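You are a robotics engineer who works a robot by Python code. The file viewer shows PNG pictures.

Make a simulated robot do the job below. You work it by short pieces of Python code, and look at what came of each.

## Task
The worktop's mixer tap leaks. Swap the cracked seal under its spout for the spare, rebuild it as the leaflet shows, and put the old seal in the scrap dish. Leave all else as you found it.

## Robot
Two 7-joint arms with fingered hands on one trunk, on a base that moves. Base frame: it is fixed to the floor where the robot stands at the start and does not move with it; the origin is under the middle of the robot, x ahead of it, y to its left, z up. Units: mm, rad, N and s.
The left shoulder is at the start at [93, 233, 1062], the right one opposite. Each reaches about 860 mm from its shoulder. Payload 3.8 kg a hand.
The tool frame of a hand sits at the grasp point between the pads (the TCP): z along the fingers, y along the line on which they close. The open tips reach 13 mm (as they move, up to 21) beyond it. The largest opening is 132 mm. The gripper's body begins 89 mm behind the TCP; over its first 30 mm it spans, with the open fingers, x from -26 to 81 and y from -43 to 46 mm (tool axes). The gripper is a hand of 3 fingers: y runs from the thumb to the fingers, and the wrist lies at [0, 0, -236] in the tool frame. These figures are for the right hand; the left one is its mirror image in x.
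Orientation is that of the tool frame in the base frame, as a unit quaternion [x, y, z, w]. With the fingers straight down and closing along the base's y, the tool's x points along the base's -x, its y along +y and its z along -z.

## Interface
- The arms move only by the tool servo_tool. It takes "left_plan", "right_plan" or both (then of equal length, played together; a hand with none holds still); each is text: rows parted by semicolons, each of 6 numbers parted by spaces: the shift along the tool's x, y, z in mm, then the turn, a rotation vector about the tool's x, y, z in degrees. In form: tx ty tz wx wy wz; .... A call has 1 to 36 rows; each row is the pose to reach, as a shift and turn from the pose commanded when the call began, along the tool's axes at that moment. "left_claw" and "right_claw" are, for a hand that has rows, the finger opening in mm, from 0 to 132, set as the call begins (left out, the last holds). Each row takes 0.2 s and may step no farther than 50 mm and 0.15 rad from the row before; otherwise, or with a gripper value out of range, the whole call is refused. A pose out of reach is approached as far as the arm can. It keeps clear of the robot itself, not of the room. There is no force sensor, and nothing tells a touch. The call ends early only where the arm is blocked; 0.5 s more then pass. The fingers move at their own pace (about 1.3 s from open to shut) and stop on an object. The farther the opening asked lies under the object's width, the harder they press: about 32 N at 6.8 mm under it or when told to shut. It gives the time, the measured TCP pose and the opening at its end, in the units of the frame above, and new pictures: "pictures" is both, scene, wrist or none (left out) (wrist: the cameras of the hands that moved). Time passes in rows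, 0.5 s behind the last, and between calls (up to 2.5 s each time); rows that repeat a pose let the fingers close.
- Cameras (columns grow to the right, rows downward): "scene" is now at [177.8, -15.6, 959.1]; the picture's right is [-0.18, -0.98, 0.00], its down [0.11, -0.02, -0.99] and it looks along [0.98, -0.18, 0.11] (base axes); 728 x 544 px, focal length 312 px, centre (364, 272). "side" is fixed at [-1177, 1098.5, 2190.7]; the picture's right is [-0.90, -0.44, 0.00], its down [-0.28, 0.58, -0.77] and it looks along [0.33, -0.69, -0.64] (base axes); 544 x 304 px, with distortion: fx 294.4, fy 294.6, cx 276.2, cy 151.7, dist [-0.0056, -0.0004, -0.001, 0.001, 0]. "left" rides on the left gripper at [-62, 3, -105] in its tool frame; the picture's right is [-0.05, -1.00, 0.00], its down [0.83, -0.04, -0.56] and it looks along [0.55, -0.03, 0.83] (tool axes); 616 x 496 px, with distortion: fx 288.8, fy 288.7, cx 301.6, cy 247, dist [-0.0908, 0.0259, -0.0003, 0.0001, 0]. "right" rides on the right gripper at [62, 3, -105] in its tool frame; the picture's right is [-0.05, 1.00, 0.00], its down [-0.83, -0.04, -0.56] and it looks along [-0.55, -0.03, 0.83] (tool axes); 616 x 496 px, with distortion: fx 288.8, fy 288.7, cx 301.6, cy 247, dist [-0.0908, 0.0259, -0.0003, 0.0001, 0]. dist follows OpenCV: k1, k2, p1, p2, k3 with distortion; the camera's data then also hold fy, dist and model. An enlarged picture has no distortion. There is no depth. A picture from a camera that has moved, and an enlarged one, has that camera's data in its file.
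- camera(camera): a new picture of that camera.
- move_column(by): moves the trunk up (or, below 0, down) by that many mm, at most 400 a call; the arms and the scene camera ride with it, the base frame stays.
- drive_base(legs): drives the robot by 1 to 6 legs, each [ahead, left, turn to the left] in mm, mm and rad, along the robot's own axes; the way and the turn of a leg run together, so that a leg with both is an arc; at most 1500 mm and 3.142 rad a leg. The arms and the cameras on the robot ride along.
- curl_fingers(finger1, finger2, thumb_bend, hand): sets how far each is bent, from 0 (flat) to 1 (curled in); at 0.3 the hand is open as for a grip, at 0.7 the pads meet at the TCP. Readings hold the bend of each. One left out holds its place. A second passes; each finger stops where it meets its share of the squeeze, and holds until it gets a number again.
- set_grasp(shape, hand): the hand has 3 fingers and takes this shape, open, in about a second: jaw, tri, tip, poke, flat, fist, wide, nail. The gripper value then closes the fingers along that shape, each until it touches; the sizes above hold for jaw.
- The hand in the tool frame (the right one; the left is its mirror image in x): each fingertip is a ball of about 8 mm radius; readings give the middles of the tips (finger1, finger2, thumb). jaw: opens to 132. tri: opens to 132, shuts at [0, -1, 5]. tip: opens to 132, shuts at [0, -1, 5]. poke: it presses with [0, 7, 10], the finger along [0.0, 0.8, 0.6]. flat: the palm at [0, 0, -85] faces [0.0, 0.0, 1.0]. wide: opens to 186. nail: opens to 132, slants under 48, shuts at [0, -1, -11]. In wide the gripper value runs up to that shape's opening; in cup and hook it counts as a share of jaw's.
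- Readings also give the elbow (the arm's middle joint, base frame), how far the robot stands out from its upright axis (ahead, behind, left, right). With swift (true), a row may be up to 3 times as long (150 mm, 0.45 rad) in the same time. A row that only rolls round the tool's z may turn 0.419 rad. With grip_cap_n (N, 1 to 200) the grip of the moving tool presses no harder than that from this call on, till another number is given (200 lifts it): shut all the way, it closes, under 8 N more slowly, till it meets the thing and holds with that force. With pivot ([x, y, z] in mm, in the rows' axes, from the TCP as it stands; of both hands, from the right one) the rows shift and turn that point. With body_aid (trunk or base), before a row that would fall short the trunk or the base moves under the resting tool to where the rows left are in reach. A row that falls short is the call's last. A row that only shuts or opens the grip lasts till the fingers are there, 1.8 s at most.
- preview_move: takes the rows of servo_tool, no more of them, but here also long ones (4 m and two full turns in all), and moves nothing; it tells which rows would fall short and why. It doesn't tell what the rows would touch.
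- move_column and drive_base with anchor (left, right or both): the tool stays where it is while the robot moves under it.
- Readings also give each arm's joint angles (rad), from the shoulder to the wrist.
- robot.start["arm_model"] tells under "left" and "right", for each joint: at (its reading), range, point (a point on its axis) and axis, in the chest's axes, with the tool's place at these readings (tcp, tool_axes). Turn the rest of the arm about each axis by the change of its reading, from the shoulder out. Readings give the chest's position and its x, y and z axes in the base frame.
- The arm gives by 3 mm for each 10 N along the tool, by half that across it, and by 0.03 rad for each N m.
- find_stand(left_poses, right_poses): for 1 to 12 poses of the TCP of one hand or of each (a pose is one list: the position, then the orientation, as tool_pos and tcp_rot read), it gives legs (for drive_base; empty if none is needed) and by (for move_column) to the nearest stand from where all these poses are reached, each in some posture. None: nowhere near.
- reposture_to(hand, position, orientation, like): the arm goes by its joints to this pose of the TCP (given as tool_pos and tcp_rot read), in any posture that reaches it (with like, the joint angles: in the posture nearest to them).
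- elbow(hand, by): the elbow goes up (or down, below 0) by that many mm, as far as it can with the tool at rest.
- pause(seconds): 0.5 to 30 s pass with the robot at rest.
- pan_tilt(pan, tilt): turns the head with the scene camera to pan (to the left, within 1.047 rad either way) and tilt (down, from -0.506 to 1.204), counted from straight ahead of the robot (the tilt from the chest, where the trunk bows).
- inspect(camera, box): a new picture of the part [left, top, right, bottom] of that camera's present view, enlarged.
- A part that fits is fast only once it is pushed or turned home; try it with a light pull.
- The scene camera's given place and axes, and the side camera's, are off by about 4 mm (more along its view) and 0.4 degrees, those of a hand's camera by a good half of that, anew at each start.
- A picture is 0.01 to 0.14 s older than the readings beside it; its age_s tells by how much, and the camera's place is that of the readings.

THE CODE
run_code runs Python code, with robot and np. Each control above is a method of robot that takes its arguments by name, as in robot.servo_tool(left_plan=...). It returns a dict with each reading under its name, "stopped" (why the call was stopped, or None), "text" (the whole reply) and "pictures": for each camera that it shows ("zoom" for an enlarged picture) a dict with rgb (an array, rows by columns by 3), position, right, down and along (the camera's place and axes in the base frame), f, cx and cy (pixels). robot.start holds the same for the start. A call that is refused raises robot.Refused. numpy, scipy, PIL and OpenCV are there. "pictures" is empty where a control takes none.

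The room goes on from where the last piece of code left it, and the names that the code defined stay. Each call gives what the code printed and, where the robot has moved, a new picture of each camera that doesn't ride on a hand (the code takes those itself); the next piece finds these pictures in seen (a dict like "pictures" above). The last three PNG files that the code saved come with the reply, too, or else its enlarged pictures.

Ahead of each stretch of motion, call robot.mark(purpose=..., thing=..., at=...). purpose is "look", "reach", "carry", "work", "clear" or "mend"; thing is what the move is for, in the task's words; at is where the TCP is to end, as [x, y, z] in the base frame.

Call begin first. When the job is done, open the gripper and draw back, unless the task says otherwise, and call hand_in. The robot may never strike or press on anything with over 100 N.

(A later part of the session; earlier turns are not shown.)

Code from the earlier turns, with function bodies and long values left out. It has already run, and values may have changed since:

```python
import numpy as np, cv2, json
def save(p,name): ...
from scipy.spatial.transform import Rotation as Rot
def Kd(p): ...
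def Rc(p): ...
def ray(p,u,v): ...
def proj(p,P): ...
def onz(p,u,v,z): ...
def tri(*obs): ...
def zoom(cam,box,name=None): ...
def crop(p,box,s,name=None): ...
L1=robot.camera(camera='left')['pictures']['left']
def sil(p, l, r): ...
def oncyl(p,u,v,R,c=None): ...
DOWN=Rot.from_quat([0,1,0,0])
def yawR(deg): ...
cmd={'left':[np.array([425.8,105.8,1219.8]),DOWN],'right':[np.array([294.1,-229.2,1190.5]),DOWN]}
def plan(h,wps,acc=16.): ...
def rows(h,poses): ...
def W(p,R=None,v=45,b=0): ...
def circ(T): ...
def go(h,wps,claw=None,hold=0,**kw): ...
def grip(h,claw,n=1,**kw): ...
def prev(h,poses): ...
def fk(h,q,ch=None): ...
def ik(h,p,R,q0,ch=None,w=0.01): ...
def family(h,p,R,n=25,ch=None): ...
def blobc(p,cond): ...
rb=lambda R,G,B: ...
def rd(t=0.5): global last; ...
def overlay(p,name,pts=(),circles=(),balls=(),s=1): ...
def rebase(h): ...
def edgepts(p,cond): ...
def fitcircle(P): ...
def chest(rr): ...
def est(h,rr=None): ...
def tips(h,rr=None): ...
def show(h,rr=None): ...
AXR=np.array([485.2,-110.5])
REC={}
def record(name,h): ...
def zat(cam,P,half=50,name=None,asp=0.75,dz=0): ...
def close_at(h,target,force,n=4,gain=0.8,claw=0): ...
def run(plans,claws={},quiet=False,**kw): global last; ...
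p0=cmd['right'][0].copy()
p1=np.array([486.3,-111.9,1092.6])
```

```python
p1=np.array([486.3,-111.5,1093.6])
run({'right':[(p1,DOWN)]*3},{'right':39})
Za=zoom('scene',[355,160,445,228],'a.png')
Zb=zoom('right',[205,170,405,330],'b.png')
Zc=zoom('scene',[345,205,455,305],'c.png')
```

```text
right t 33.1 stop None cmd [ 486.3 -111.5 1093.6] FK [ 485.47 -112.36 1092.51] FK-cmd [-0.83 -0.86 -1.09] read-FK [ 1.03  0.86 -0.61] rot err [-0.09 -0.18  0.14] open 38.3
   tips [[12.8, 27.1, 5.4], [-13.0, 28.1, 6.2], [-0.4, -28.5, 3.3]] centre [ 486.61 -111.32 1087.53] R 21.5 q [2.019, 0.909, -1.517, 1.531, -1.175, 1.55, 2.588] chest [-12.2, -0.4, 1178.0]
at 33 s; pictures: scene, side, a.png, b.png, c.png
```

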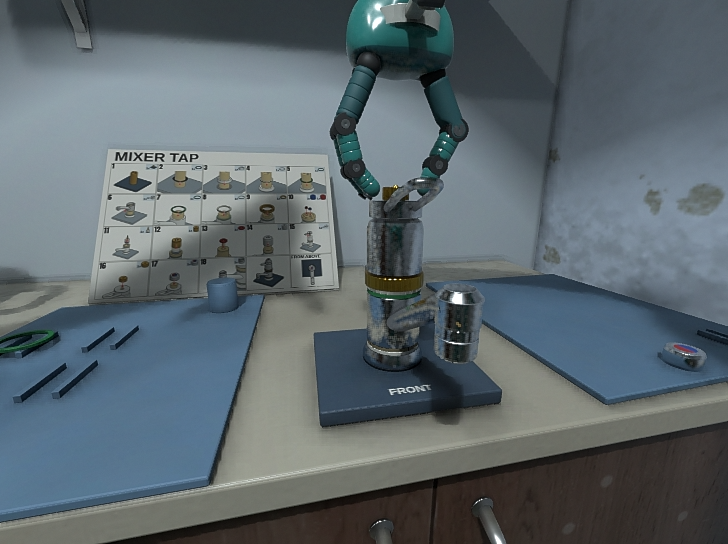

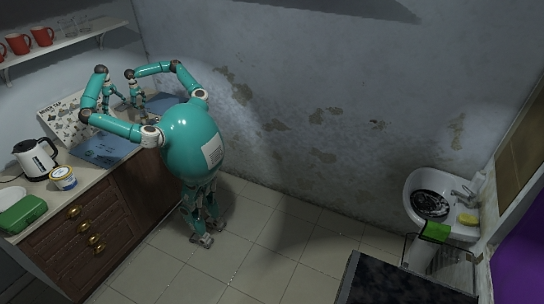

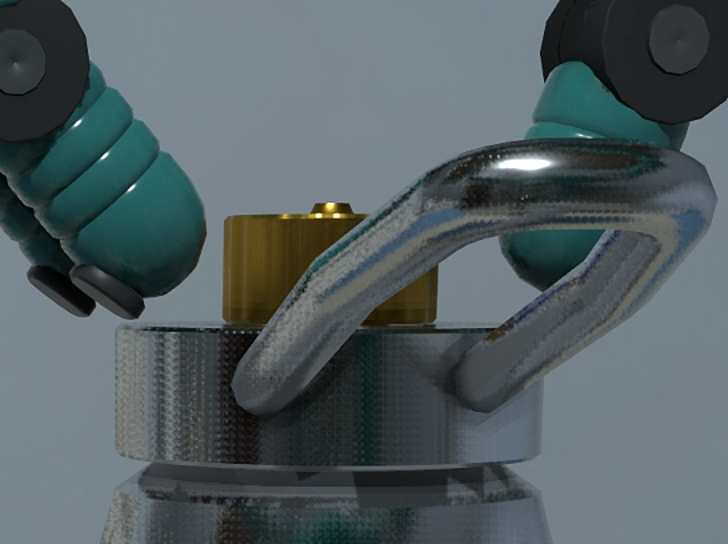

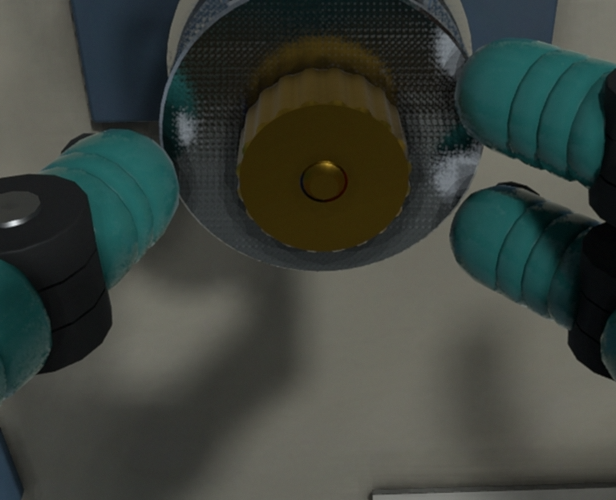

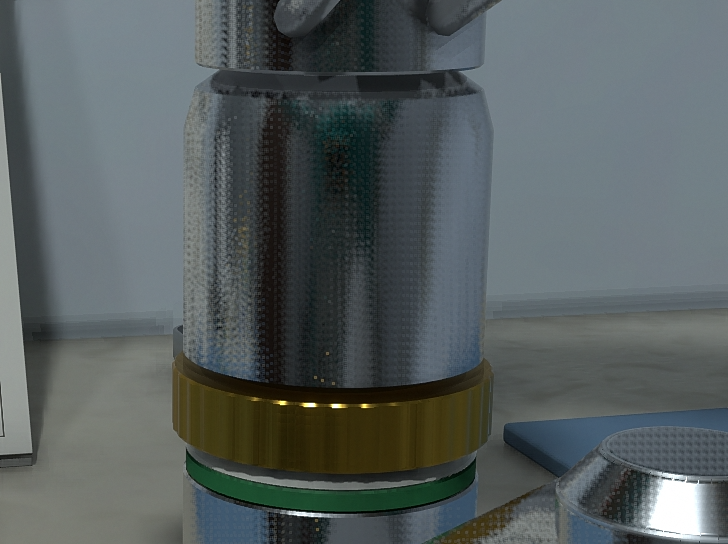

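```python
p0=cmd['right'][0].copy();p1=np.array([485.9,-111.5,1091.6])
run({'right':[(p0,DOWN)]*2+[(p1,DOWN)]},{'right':26})
Za=zoom('scene',[355,160,445,228],'a.png')
Zb=zoom('right',[205,170,405,330],'b.png')
```

```text
right t 34.5 stop None cmd [ 485.9 -111.5 1091.6] FK [ 485.62 -112.28 1090.77] FK-cmd [-0.28 -0.78 -0.83] read-FK [ 0.88 -0.02  0.03] rot err [-0.   -0.15  0.01] open 26.3
   tips [[11.6, 21.0, 4.9], [-12.0, 20.8, 4.4], [0.1, -22.2, 3.9]] centre [ 485.66 -111.31 1086.37] R 15.2 q [2.016, 0.909, -1.518, 1.532, -1.176, 1.546, 2.59] chest [-12.3, -0.4, 1178.0]
at 34 s; pictures: scene, side, a.png, b.png
```

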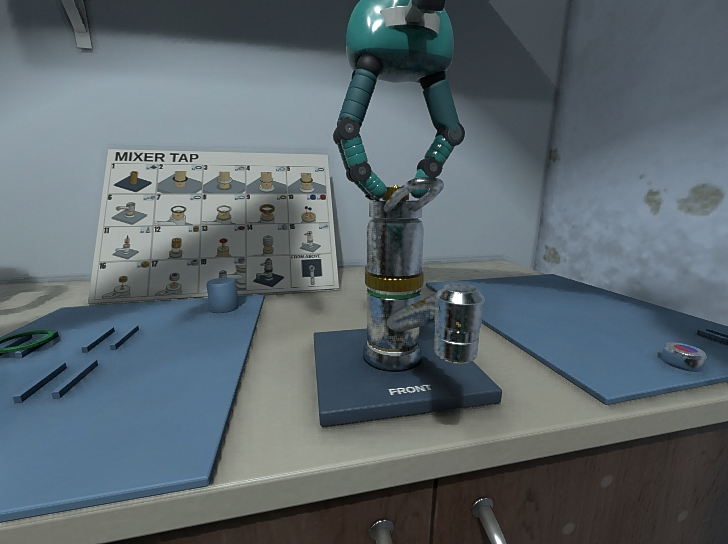

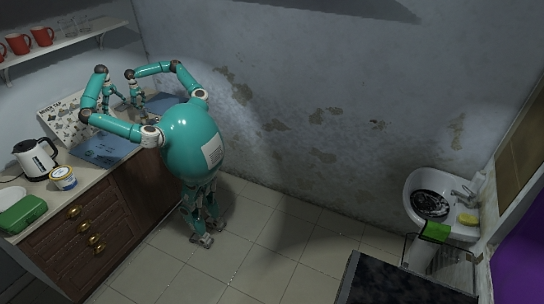

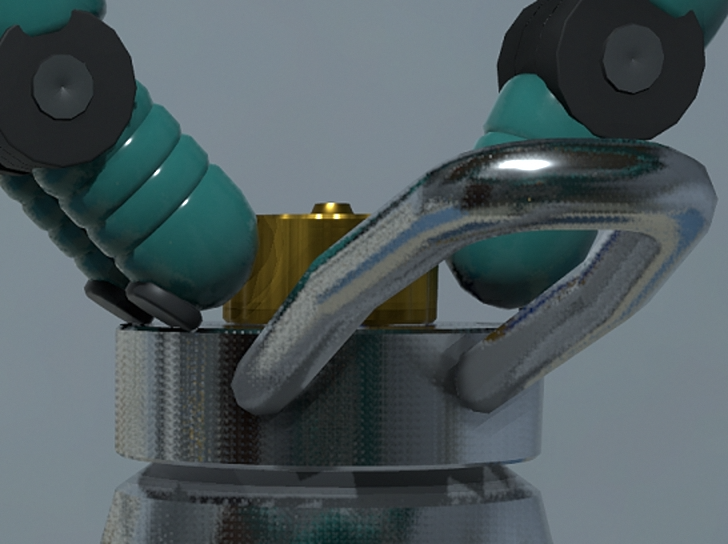

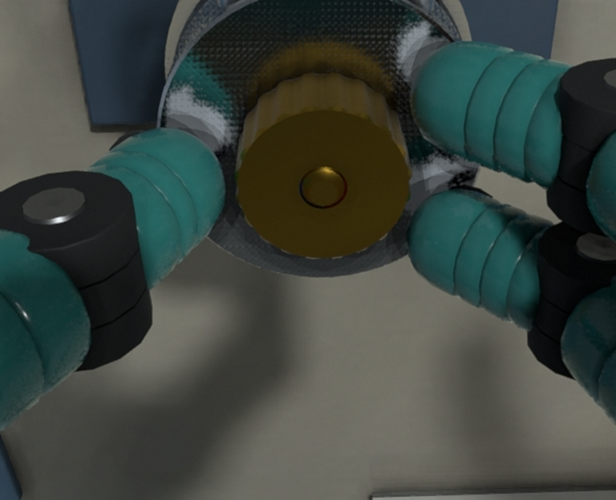

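```python
grip('right',0,grip_cap_n=8)
record('nut_on','right')
REC['nut_on']['img']=zoom('right',[205,170,405,330],'c.png');REC['nut_on']['scene']=zoom('scene',[355,160,445,228],'a.png')
robot.mark(purpose='work',thing='brass nut on the lever',at=[485.5,-112,1094])
go('right',[W(cmd['right'][0]+[0,0,2.5],v=2)])
Za=zoom('scene',[355,160,445,228],'b.png')
```

```text
right t 35.4 stop None cmd [ 485.9 -111.5 1091.6] FK [ 485.45 -112.8  1090.66] FK-cmd [-0.45 -1.3  -0.94] read-FK [ 1.05 -0.   -0.16] rot err [-0.09 -0.08  0.  ] open 19.1
   tips [[11.3, 15.3, 4.8], [-11.7, 15.9, 5.6], [0.3, -18.4, 3.5]] centre [ 486.04 -112.27 1086.02] R 11.0 q [2.016, 0.909, -1.518, 1.532, -1.176, 1.548, 2.59] chest [-12.2, -0.5, 1178.0]
right t 36.0 stop None cmd [ 485.9 -111.5 1094.1] FK [ 485.16 -112.95 1091.92] FK-cmd [-0.74 -1.45 -2.18] read-FK [-0.36  0.05 -0.52] rot err [-0.11 -0.12  0.08] open 19.1
   tips [[11.3, 15.3, 4.8], [-11.7, 15.9, 5.6], [0.2, -16.7, 3.9]] centre [ 485.73 -111.47 1087.14] R 10.2 q [2.019, 0.911, -1.517, 1.534, -1.175, 1.55, 2.59] chest [-11.9, -0.5, 1177.9]
at 36 s; pictures: scene, side, c.png, a.png, b.png
```

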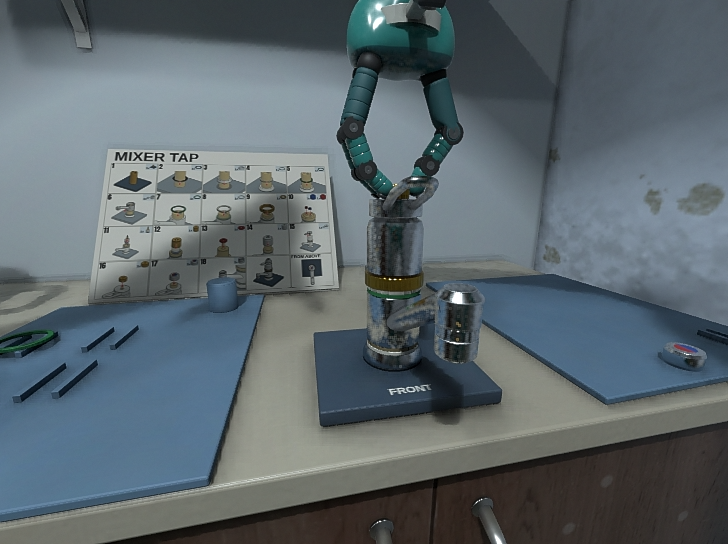

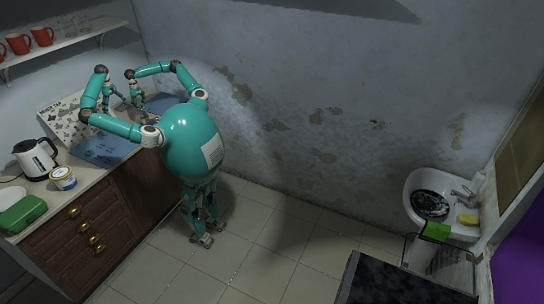

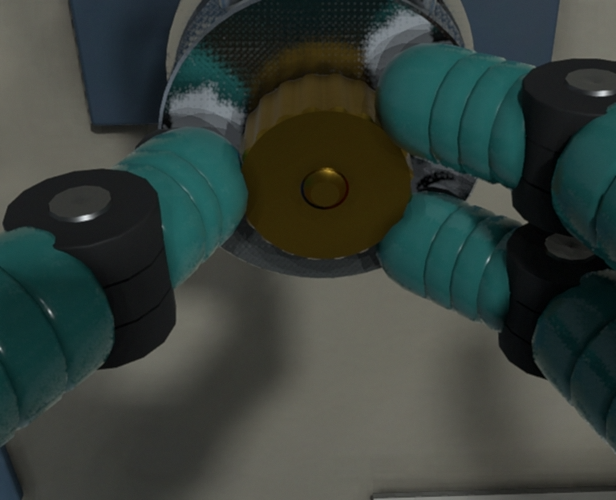

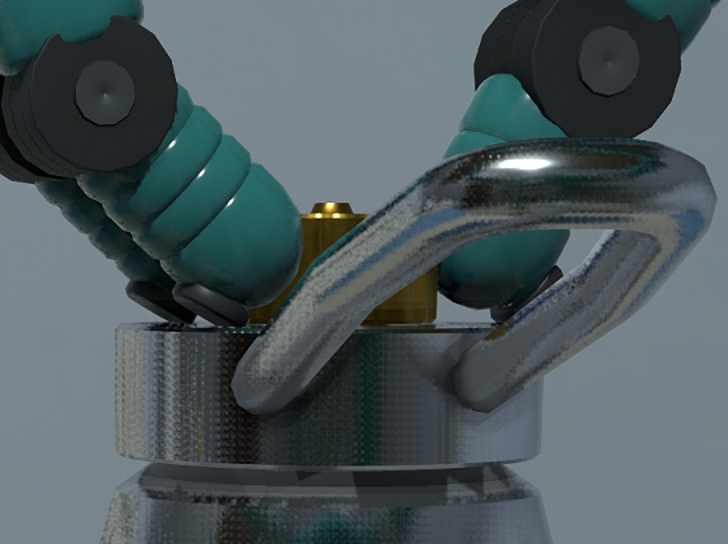

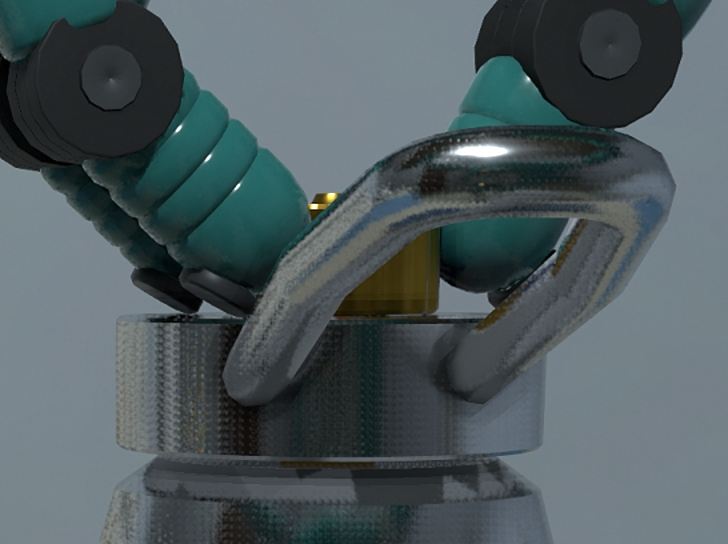

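```python
Zb=zoom('right',[260,195,360,275],'a.png')
Zc=zoom('scene',[345,205,455,305],'b.png')
Zd=zoom('scene',[95,255,255,300],'c.png')
```

```text
at 36 s; pictures: a.png, b.png, c.png
```

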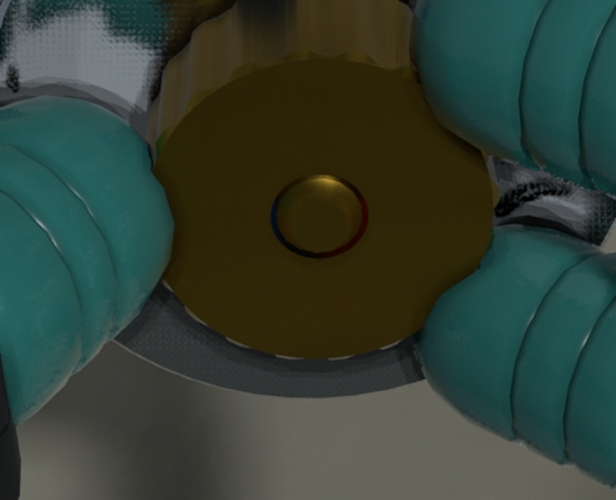

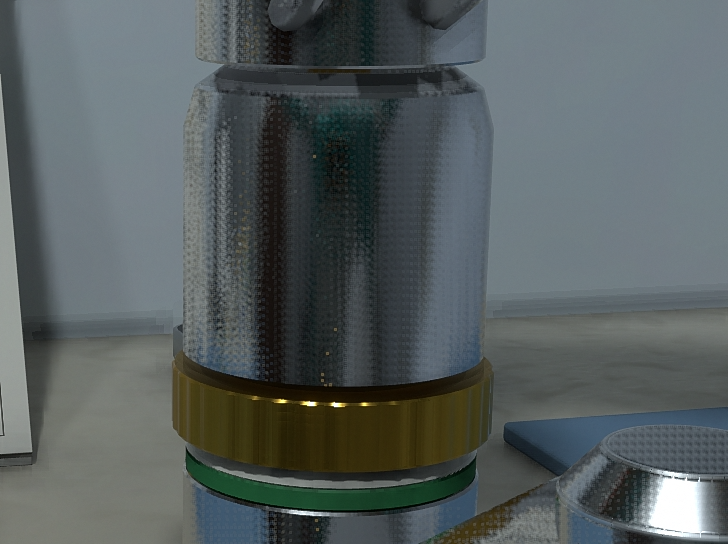

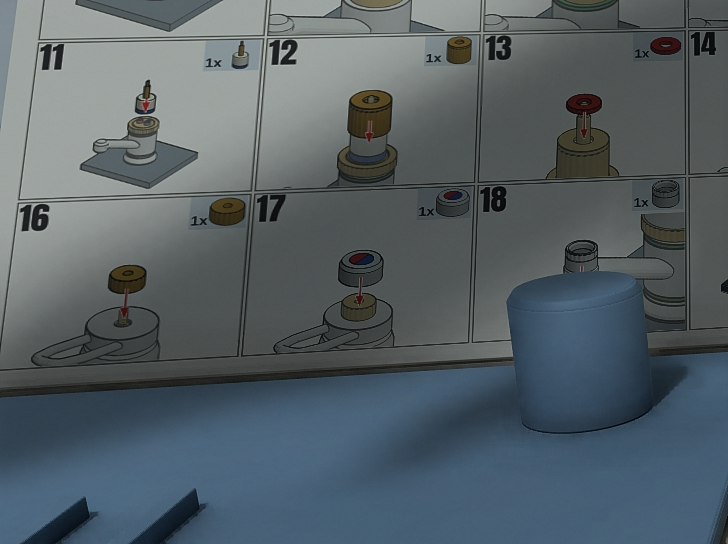

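```python
def twist(h,deg,piv_off=(0,1.3,0),dz=0,step=8.):
    p0,R0=cmd[h];c=p0+R0.apply(piv_off);n=int(np.ceil(abs(deg)/step));out=[]
    for k in range(1,n+1):
        Q=Rot.from_euler('z',deg*k/n,degrees=True);out.append((c+Q.apply(p0-c)+[0,0,dz*k/n],Q*R0))
    return out
run({'right':twist('right',25)})
Za=zoom('scene',[355,160,465,242],'a.png')
Zb=zoom('right',[205,130,405,290],'b.png')
```

```text
right t 37.2 stop None cmd [ 486.45 -111.38 1094.1 ] FK [ 487.34 -112.02 1093.46] FK-cmd [ 0.89 -0.64 -0.64] read-FK [ 0.26 -0.48 -0.06] rot err [0.05 0.19 0.19] open 18.7
   tips [[11.3, 15.3, 4.8], [-11.7, 15.9, 5.6], [0.2, -16.7, 3.9]] centre [ 487.21 -110.43 1088.7 ] R 10.2 q [1.984, 0.899, -1.48, 1.515, -1.192, 1.573, 2.149] chest [-12.3, -0.3, 1179.9]
at 37 s; pictures: scene, side, a.png, b.png
```

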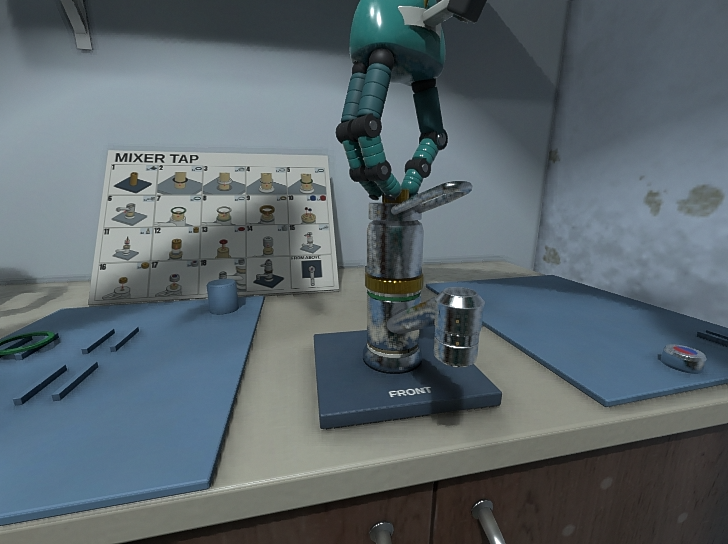

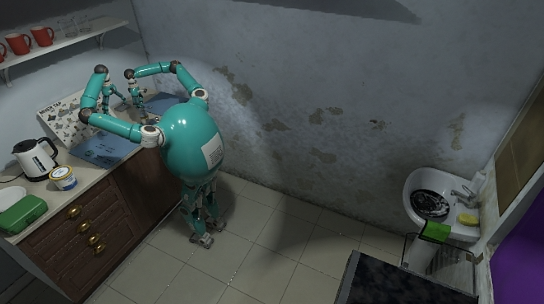

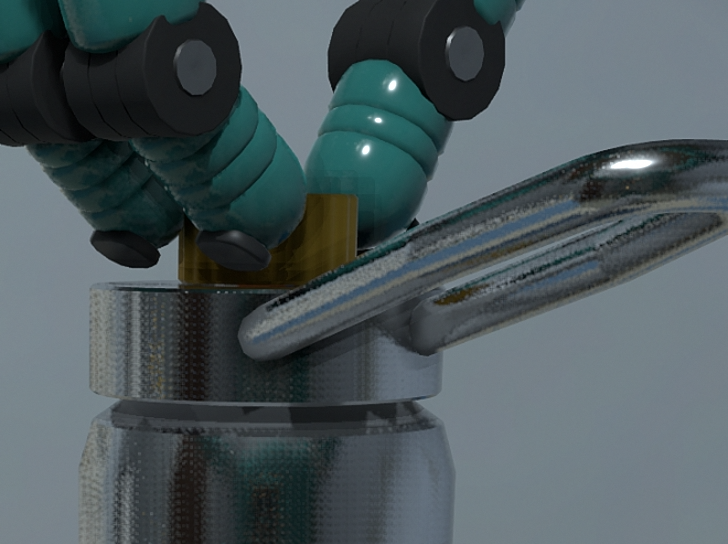

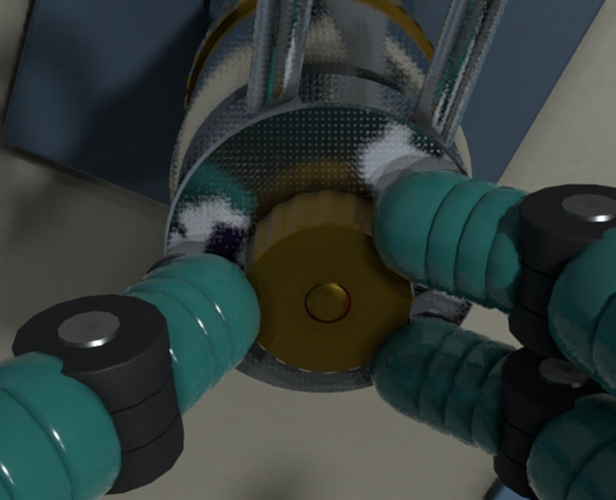

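```python
print('lever top now',oncyl(Za,270,291,24.6),'dome edge',oncyl(Za,270,433,24))
Zs=zoom('scene',[380,150,490,232],'a.png')
Zr=zoom('right',[170,0,470,240],'b.png')
Zl=zoom('left',[480,50,616,220],'c.png')
```

```text
lever top now [ 460.59  -99.43 1076.06] dome edge [ 461.03 -100.04 1057.95]
at 37 s; pictures: a.png, b.png, c.png
```

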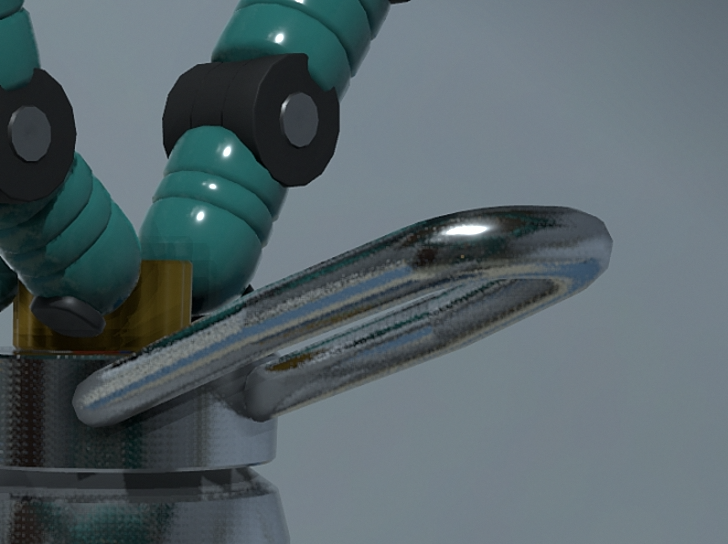

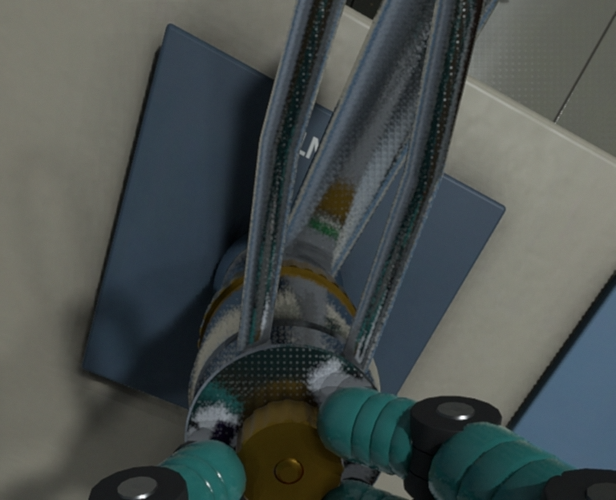

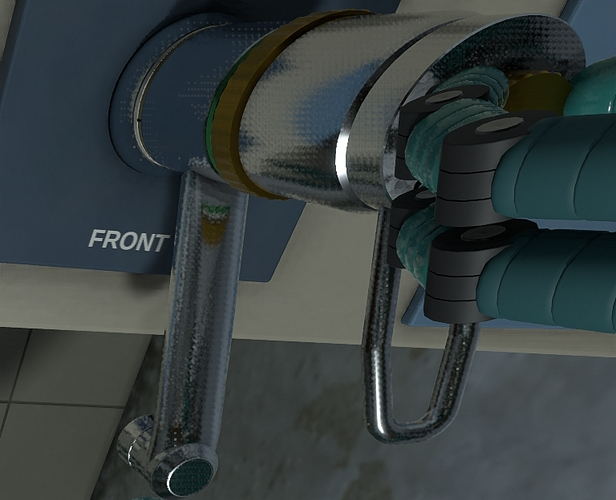

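```python
stem=onz(Zr,289,470,1091);print('stem',stem)
a=onz(Zr,279,135,1082);b=onz(Zr,427,185,1082);m=(a+b)/2;print(a,b,np.degrees(np.arctan2(*(stem-m)[1::-1])))
a=onz(Zr,255,340,1072);b=onz(Zr,358,358,1072);m=(a+b)/2;print(a,b,np.degrees(np.arctan2(*(stem-m)[1::-1])))
t=onz(Zl,408,433,1090);t0=onz(L1,535,197,1090);print(t,t0,np.degrees(np.arctan2(-110.5-t[1],484-t[0])),np.degrees(np.arctan2(-110.5-t0[1],484-t0[0])))
a=onz(Zr,169,24,917);b=onz(Zr,504,209,917);print('plate',a,b,np.degrees(np.arctan2(*(b-a)[1::-1]))-90)
```

```text
stem [ 482.91 -108.46 1091.  ]
[ 427.27 -134.   1082.  ] [ 424.06 -106.4  1082.  ] 11.587725734077777
[ 464.49 -124.12 1072.  ] [ 459.39 -100.63 1072.  ] 10.56830768891936
[ 399.29 -129.23 1090.  ] [ 397.56 -111.43 1090.  ] 12.465097229682204 0.6173270927936542
plate [ 407.79 -185.09  917.  ] [411.58 -28.38 917.  ] -1.3869292276234404
at 37 s; pictures: none, as the robot has not moved
```

```python
robot.mark(purpose='mend',thing='lever of the tap',at=[485.5,-111.5,1093])
run({'right':twist('right',-12.5,dz=-1.0)})
robot.mark(purpose='reach',thing='lever of the tap',at=[485.2,-111.2,1074])
p0,R0_=cmd['right']
ps=[(p0,R0_)]*2+plan('right',[W((485.4,-111.0,1091),R=DOWN,v=20,b=0.1),W((485.4,-111.0,1074.5),v=8)])
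run({'right':ps},{'right':66})
Za=zoom('scene',[335,150,465,250],'a.png')
Zb=zoom('right',[180,130,430,330],'b.png')
```

```text
right t 38.0 stop None cmd [ 486.18 -111.47 1093.1 ] FK [ 486.19 -112.35 1093.02] FK-cmd [ 0.01 -0.88 -0.08] read-FK [-0.09  0.75 -0.02] rot err [-0.06  0.2  -0.12] open 18.7
   tips [[11.3, 15.3, 4.8], [-11.7, 15.9, 5.6], [0.2, -16.7, 3.9]] centre [ 486.41 -110.77 1088.25] R 10.2 q [1.998, 0.902, -1.503, 1.52, -1.18, 1.56, 2.37] chest [-12.6, -0.1, 1179.9]
right t 41.1 stop None cmd [ 485.4 -111.  1074.5] FK [ 486.23 -110.96 1075.83] FK-cmd [0.83 0.04 1.33] read-FK [-0.23 -0.14 -1.03] rot err [-0.07  0.05  0.22] open 65.2
   tips [[12.1, 40.2, 5.3], [-12.7, 40.9, 5.4], [-0.1, -42.3, 3.6]] centre [ 487.67 -110.91 1071.05] R 34.4 q [1.988, 0.899, -1.534, 1.543, -1.19, 1.515, 2.592] chest [-12.5, -0.2, 1179.9]
at 41 s; pictures: scene, side, a.png, b.png
```

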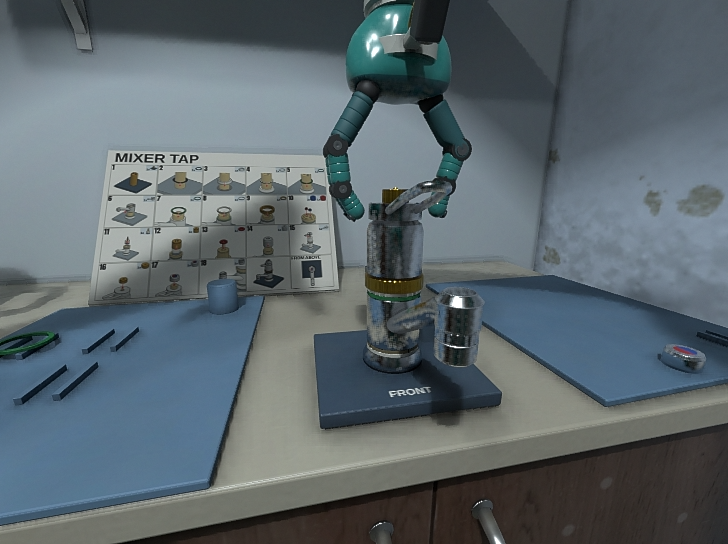

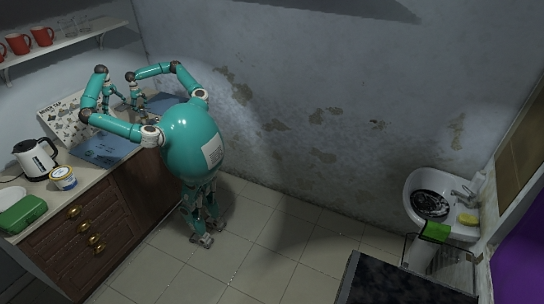

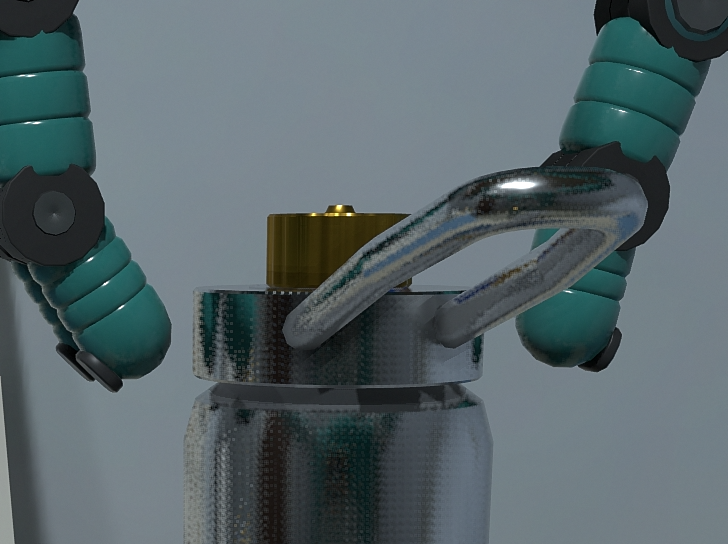

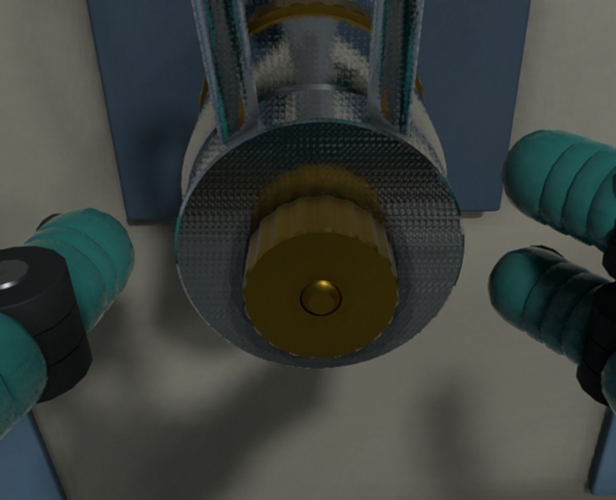

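```python
close_at('right',(485.2,-110.8,1073.5),20)
record('lever_on','right')
REC['lever_on']['img']=zoom('right',[180,130,430,330],'c.png');REC['lever_on']['scene']=zoom('scene',[315,175,485,302],'a.png')
robot.mark(purpose='work',thing='lever and top parts of the tap',at=[485,-111,1080])
go('right',[W(cmd['right'][0]+[0,0,7],v=2.5)])
Za=zoom('scene',[315,175,485,302],'b.png')
```

```text
right t 42.4 stop None cmd [ 484.57 -110.87 1072.64] FK [ 484.67 -110.63 1073.64] FK-cmd [0.09 0.24 1.01] read-FK [-0.67 -0.07 -0.94] rot err [0.02 0.2  0.25] open 43.6
   tips [[12.6, 28.6, 5.0], [-12.3, 28.7, 5.5], [-0.4, -31.9, 4.4]] centre [ 484.62 -110.98 1068.68] R 23.6 q [1.984, 0.901, -1.534, 1.55, -1.19, 1.511, 2.595] chest [-12.6, -0.0, 1179.9]
right t 43.4 stop None cmd [ 484.57 -110.87 1079.64] FK [ 485.   -111.43 1075.41] FK-cmd [ 0.42 -0.56 -4.23] read-FK [ 0.5   0.33 -0.71] rot err [-0.01  0.31  0.25] open 41.3
   tips [[11.7, 27.3, 4.3], [-12.3, 28.7, 5.5], [-0.2, -30.1, 4.2]] centre [ 486.89 -111.23 1070.74] R 22.3 q [1.988, 0.902, -1.532, 1.548, -1.187, 1.517, 2.594] chest [-11.8, -0.5, 1179.7]
at 43 s; pictures: scene, side, c.png, a.png, b.png
```

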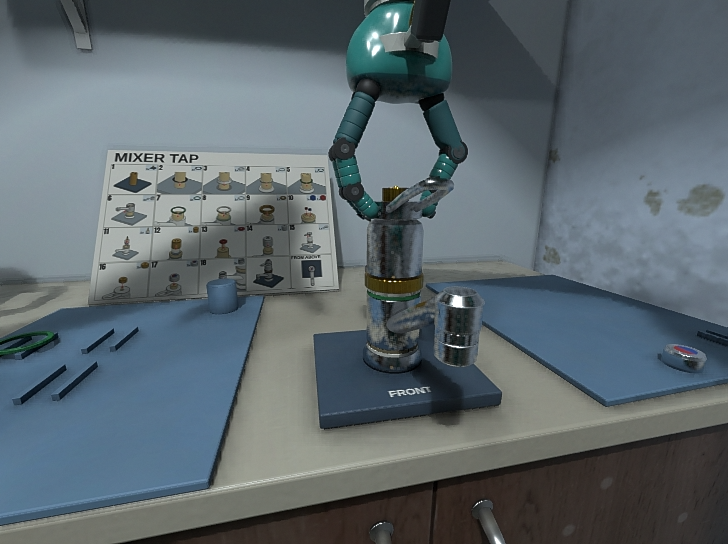

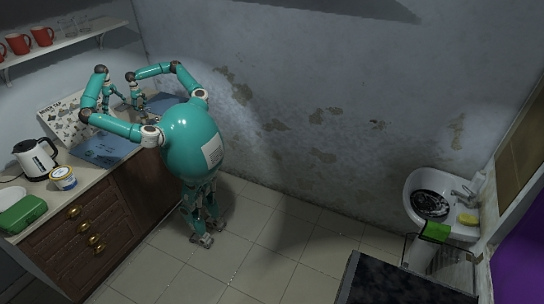

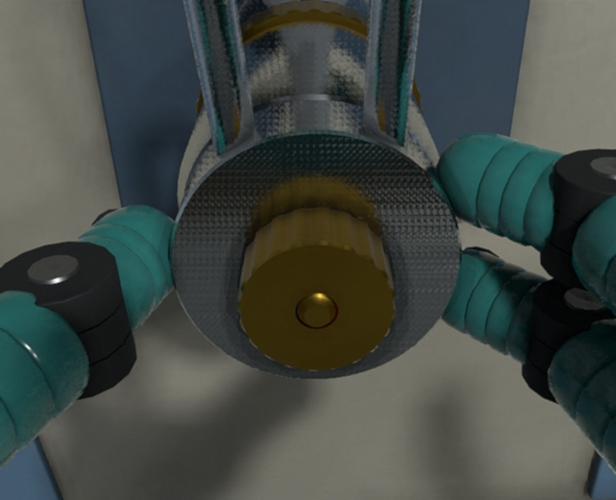

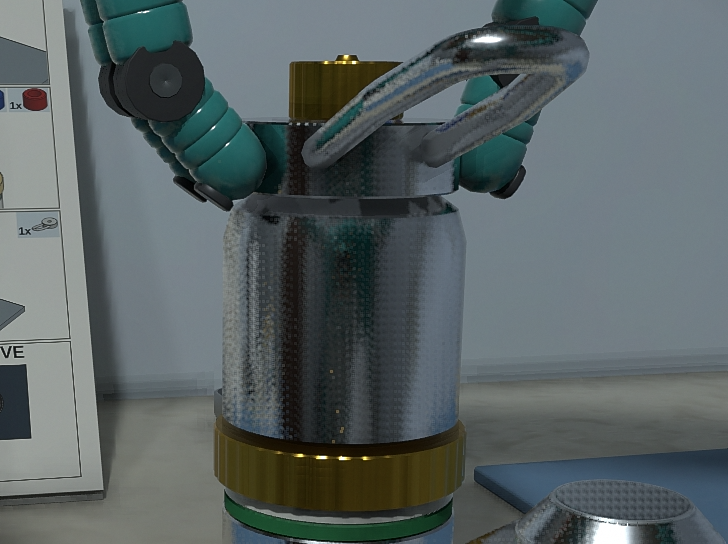

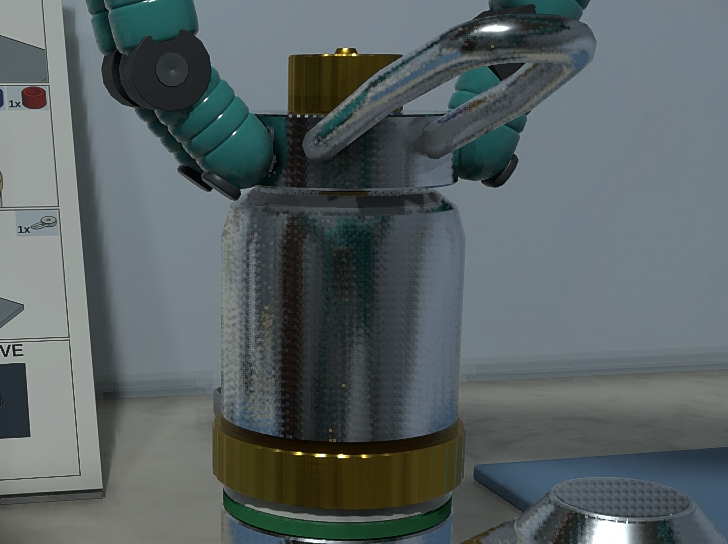

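```python
robot.mark(purpose='clear',thing='lever of the tap',at=[485,-111,1098])
go('right',[W(cmd['right'][0]+[0,0,-6],v=5)],quiet=True)
def tcp_for(axis,z,yaw,yc):
    R=yawR(yaw);return np.r_[axis,z]-R.apply([0,yc,0]),R
robot.mark(purpose='reach',thing='brass nut on the lever',at=[485,-112,1091])
p,R=tcp_for(AXR,1098,-15,1.3)
ps=[tuple(cmd['right'])]*2+plan('right',[W(cmd['right'][0]+[0,0,16],v=15,b=4),W(p,R,v=30)])
run({'right':ps},{'right':56},quiet=True)
p,R=tcp_for(AXR,1091.0,-15,1.3)
ps=[tuple(cmd['right'])]*2+plan('right',[W(p,R,v=3)])
run({'right':ps},{'right':27})
Za=zoom('scene',[355,160,445,228],'a.png')
Zb=zoom('right',[205,170,405,330],'b.png')
```

```text
right t 49.3 stop None cmd [ 484.86 -111.76 1091.  ] FK [ 485.16 -111.92 1092.32] FK-cmd [ 0.3  -0.17  1.32] read-FK [-0.66 -1.68 -0.22] rot err [0.13 0.17 0.18] open 27.2
   tips [[12.0, 22.0, 5.5], [-12.0, 21.4, 5.4], [0.4, -21.8, 4.0]] centre [ 485.07 -110.23 1087.37] R 15.4 q [2.025, 0.906, -1.546, 1.527, -1.155, 1.531, 2.838] chest [-12.6, -0.2, 1179.9]
at 49 s; pictures: scene, side, a.png, b.png
```

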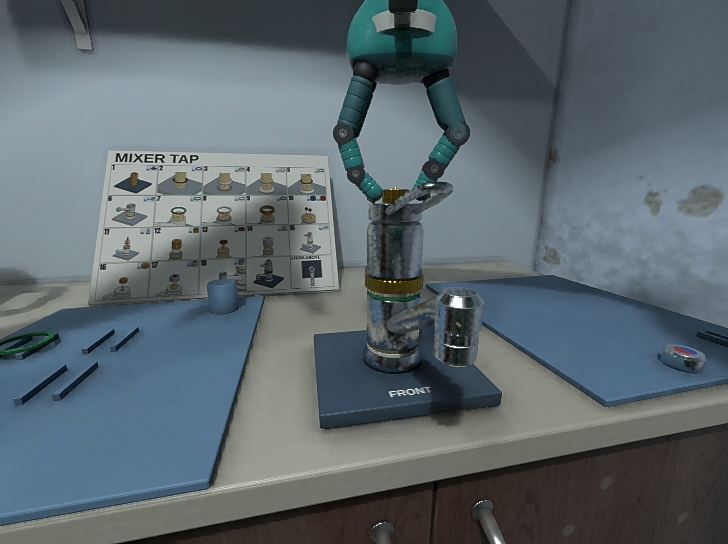

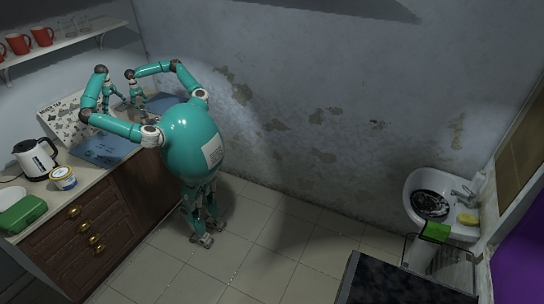

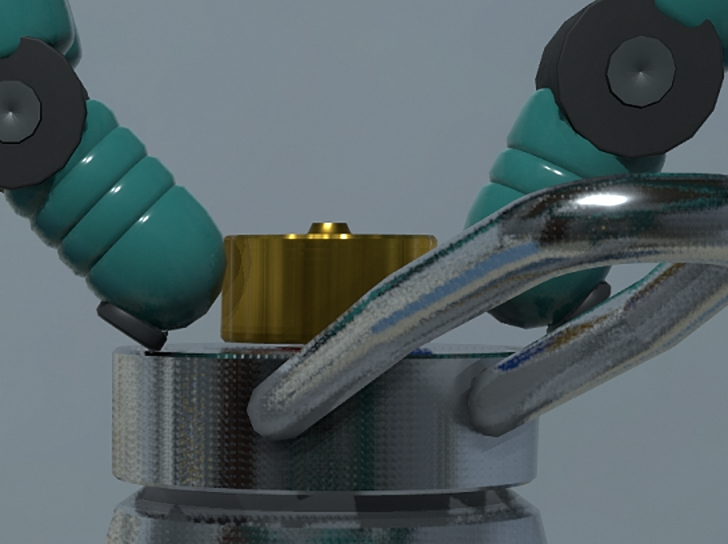

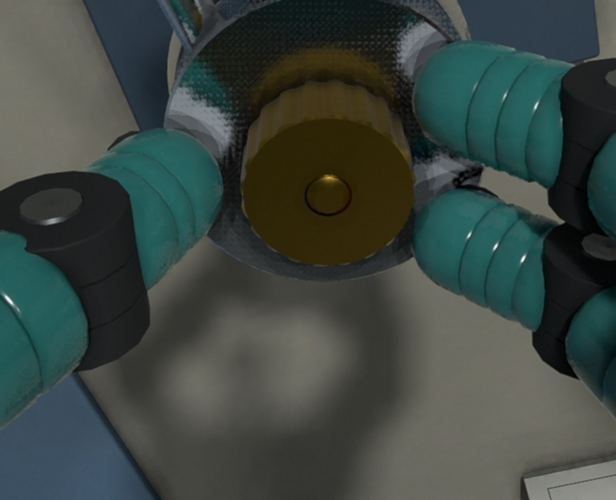

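```python
grip('right',0,grip_cap_n=15)
Zb0=zoom('right',[180,60,430,300],'c.png')
robot.mark(purpose='work',thing='brass nut on the lever',at=[485.5,-111,1092])
run({'right':twist('right',45,step=12,dz=0.3)})
Za=zoom('scene',[355,160,485,258],'a.png')
Zb=zoom('right',[180,60,430,300],'b.png')
```

```text
right t 50.4 stop None cmd [ 484.86 -111.76 1091.  ] FK [ 485.25 -112.02 1092.21] FK-cmd [ 0.38 -0.26  1.21] read-FK [-0.75 -1.48 -0.31] rot err [0.14 0.18 0.18] open 15.8
   tips [[12.1, 14.5, 5.3], [-12.6, 16.4, 5.5], [0.5, -16.3, 4.2]] centre [ 486.98 -110.44 1087.22] R 10.3 q [2.025, 0.906, -1.546, 1.527, -1.155, 1.531, 2.838] chest [-12.5, -0.3, 1179.9]
right t 51.7 stop None cmd [ 485.85 -111.63 1091.3 ] FK [ 485.05 -111.96 1091.88] FK-cmd [-0.8  -0.34  0.58] read-FK [-0.35 -1.54  0.32] rot err [0.04 0.1  0.17] open 15.5
   tips [[12.1, 14.5, 5.3], [-12.6, 16.4, 5.5], [0.1, -17.9, 4.1]] centre [ 485.68 -110.36 1086.92] R 11.0 q [1.963, 0.902, -1.45, 1.529, -1.211, 1.585, 2.077] chest [-12.5, -0.2, 1179.9]
at 52 s; pictures: scene, side, c.png, a.png, b.png
```

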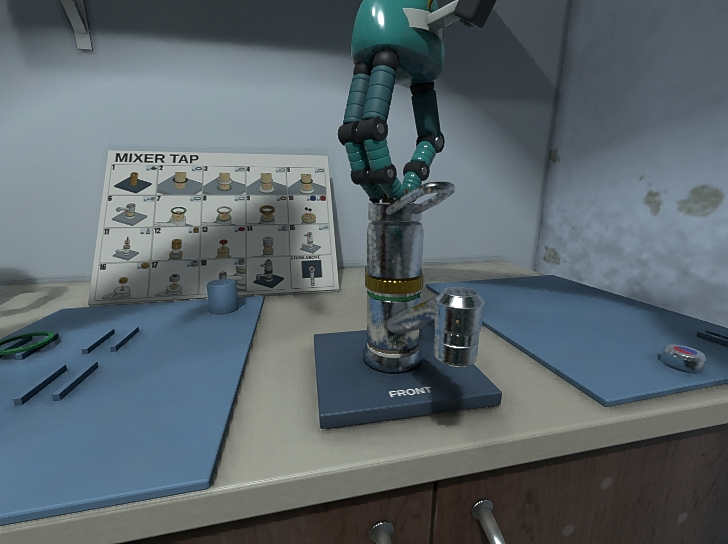

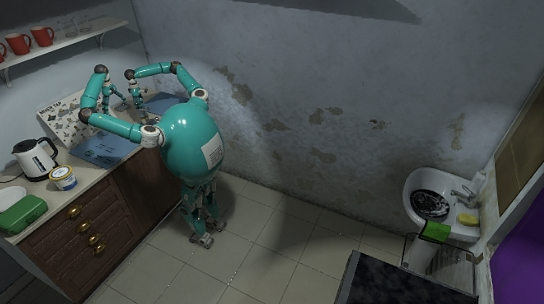

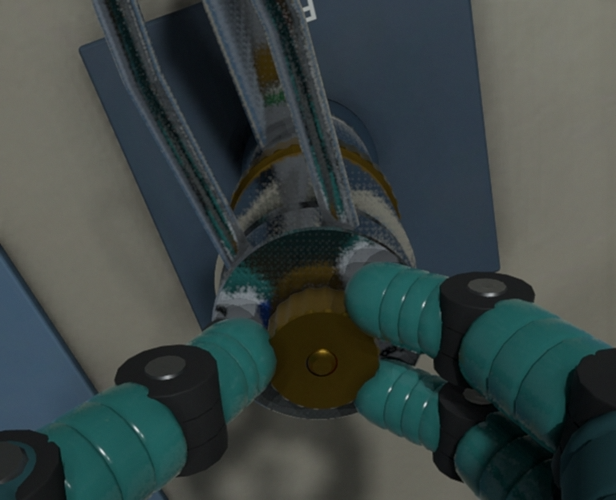

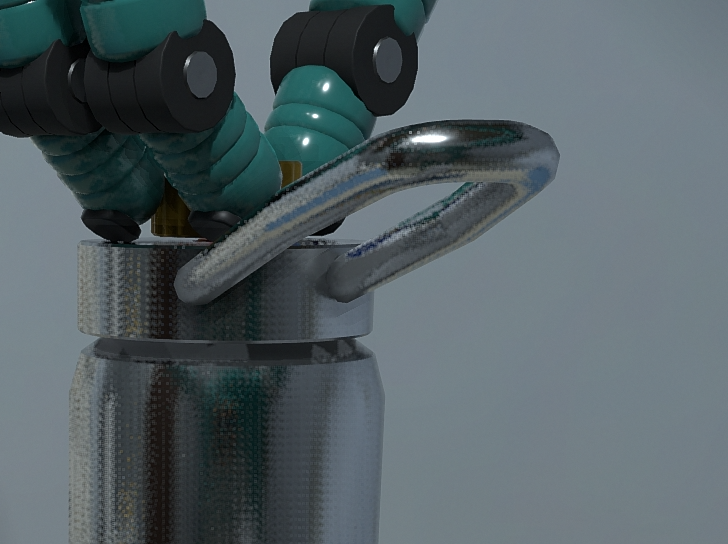

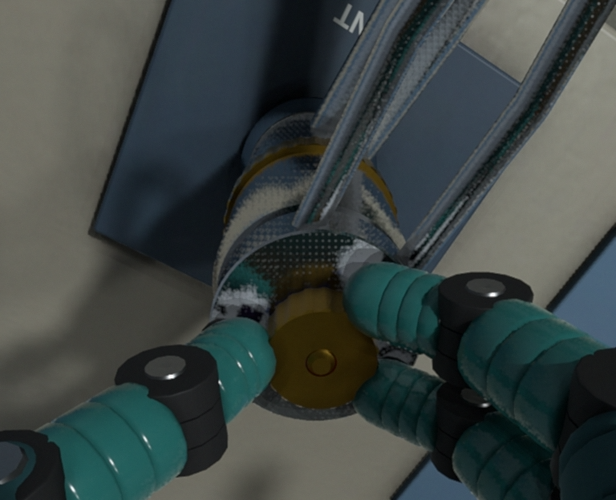

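```python
Zb1=zoom('right',[280,205,340,255],'a.png')
run({'right':twist('right',120,step=20,dz=0.8)})
Zb2=zoom('right',[280,205,340,255],'b.png')
Za=zoom('scene',[355,160,445,228],'c.png')
```

```text
right t 53.3 stop None cmd [ 485.85 -109.37 1092.1 ] FK [ 486.84 -109.13 1091.9 ] FK-cmd [ 0.99  0.24 -0.2 ] read-FK [-0.74 -0.17 -1.1 ] rot err [-0.12  0.09  0.04] open 15.6
   tips [[11.7, 14.1, 5.3], [-12.3, 15.3, 5.5], [0.0, -16.3, 3.4]] centre [ 485.24 -109.98 1087.18] R 9.8 q [1.871, 0.878, -1.286, 1.524, -1.302, 1.686, 0.021] chest [-10.4, 0.2, 1178.8]
at 53 s; pictures: scene, side, a.png, b.png, c.png
```

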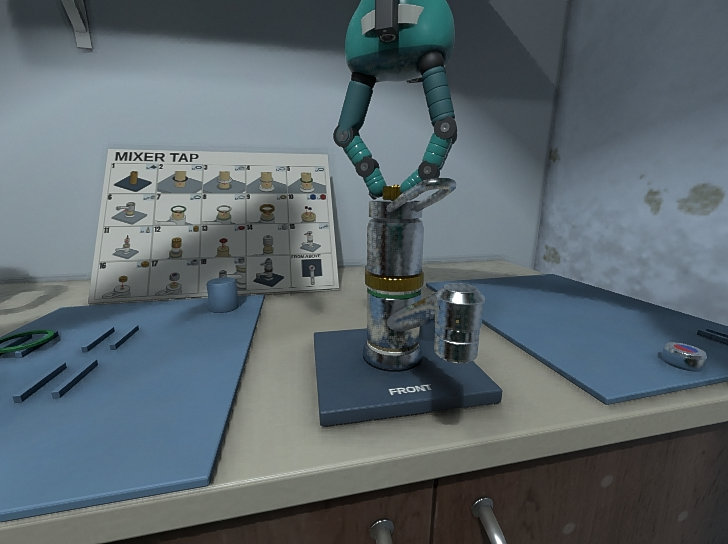

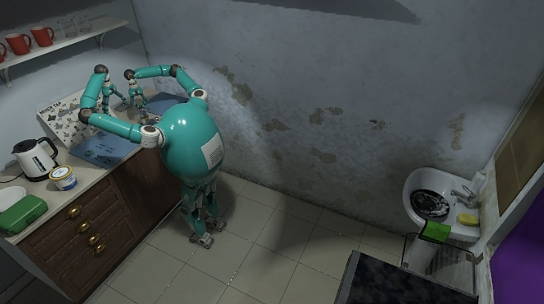

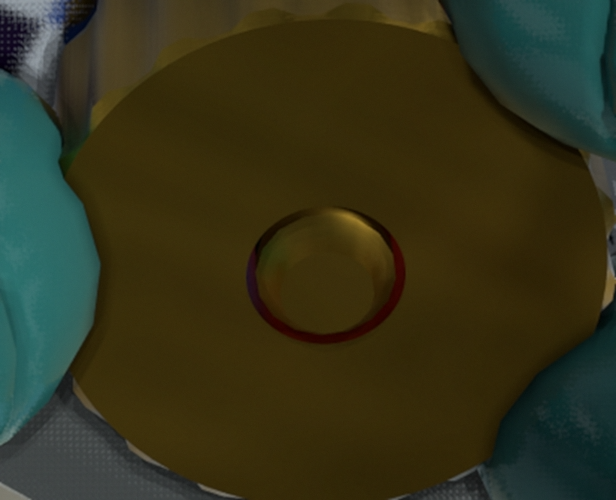

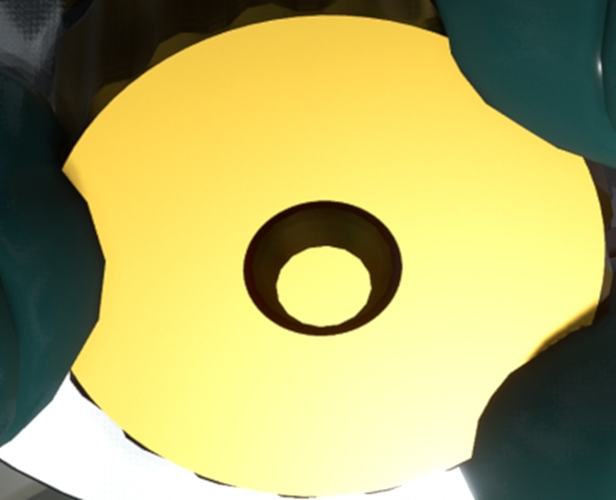

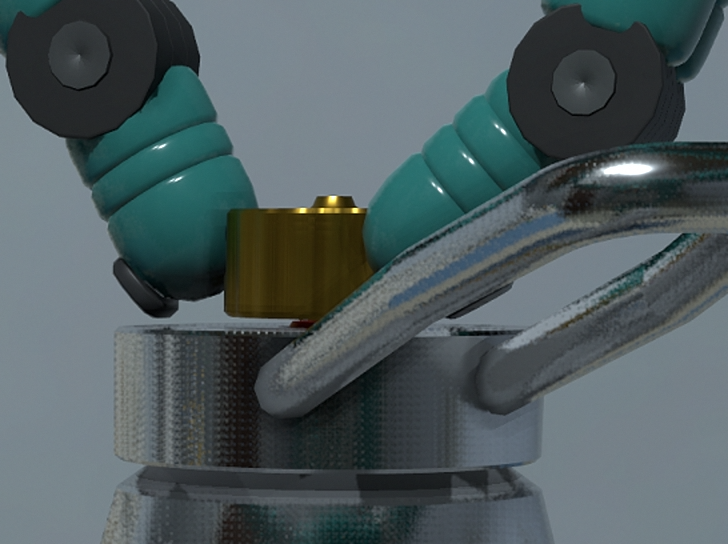

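```python
def zs(p,lst): return [(n,round(oncyl(p,u,v,R)[2],2)) for n,u,v,R in lst]
print('now',Za['position'],zs(Za,[('stem',334,196,2.1),('nut top',300,208,12.2),('nut bot',270,318,12.2),('lever top',200,333,24.6),('lever bot',300,469,24.6),('dome edge',300,503,23.5)]))
p=REC['nut_on']['scene']
print('then',p['position'],zs(p,[('stem',331,202,2.1),('nut top',320,214,12.2),('nut bot',400,323,12.2),('lever top',200,328,24.6),('lever bot',300,465,24.6),('dome edge',300,499,23.5)]))
Zc=zoom('scene',[365,178,425,223],'a.png')
Zl=zoom('left',[520,50,616,130],'b.png')
Zr=robot.camera(camera='right')['pictures']['right'];save(Zr,'c.png')
```

```text
now [ 200.9  -18.9 1083.7] [('stem', np.float64(1090.09)), ('nut top', np.float64(1088.63)), ('nut bot', np.float64(1076.83)), ('lever top', np.float64(1075.48)), ('lever bot', np.float64(1061.4)), ('dome edge', np.float64(1057.67))]
then [ 200.8  -19.1 1083.8] [('stem', np.float64(1089.58)), ('nut top', np.float64(1088.12)), ('nut bot', np.float64(1076.45)), ('lever top', np.float64(1076.14)), ('lever bot', np.float64(1061.95)), ('dome edge', np.float64(1058.23))]
at 53 s; pictures: a.png, b.png, c.png
```

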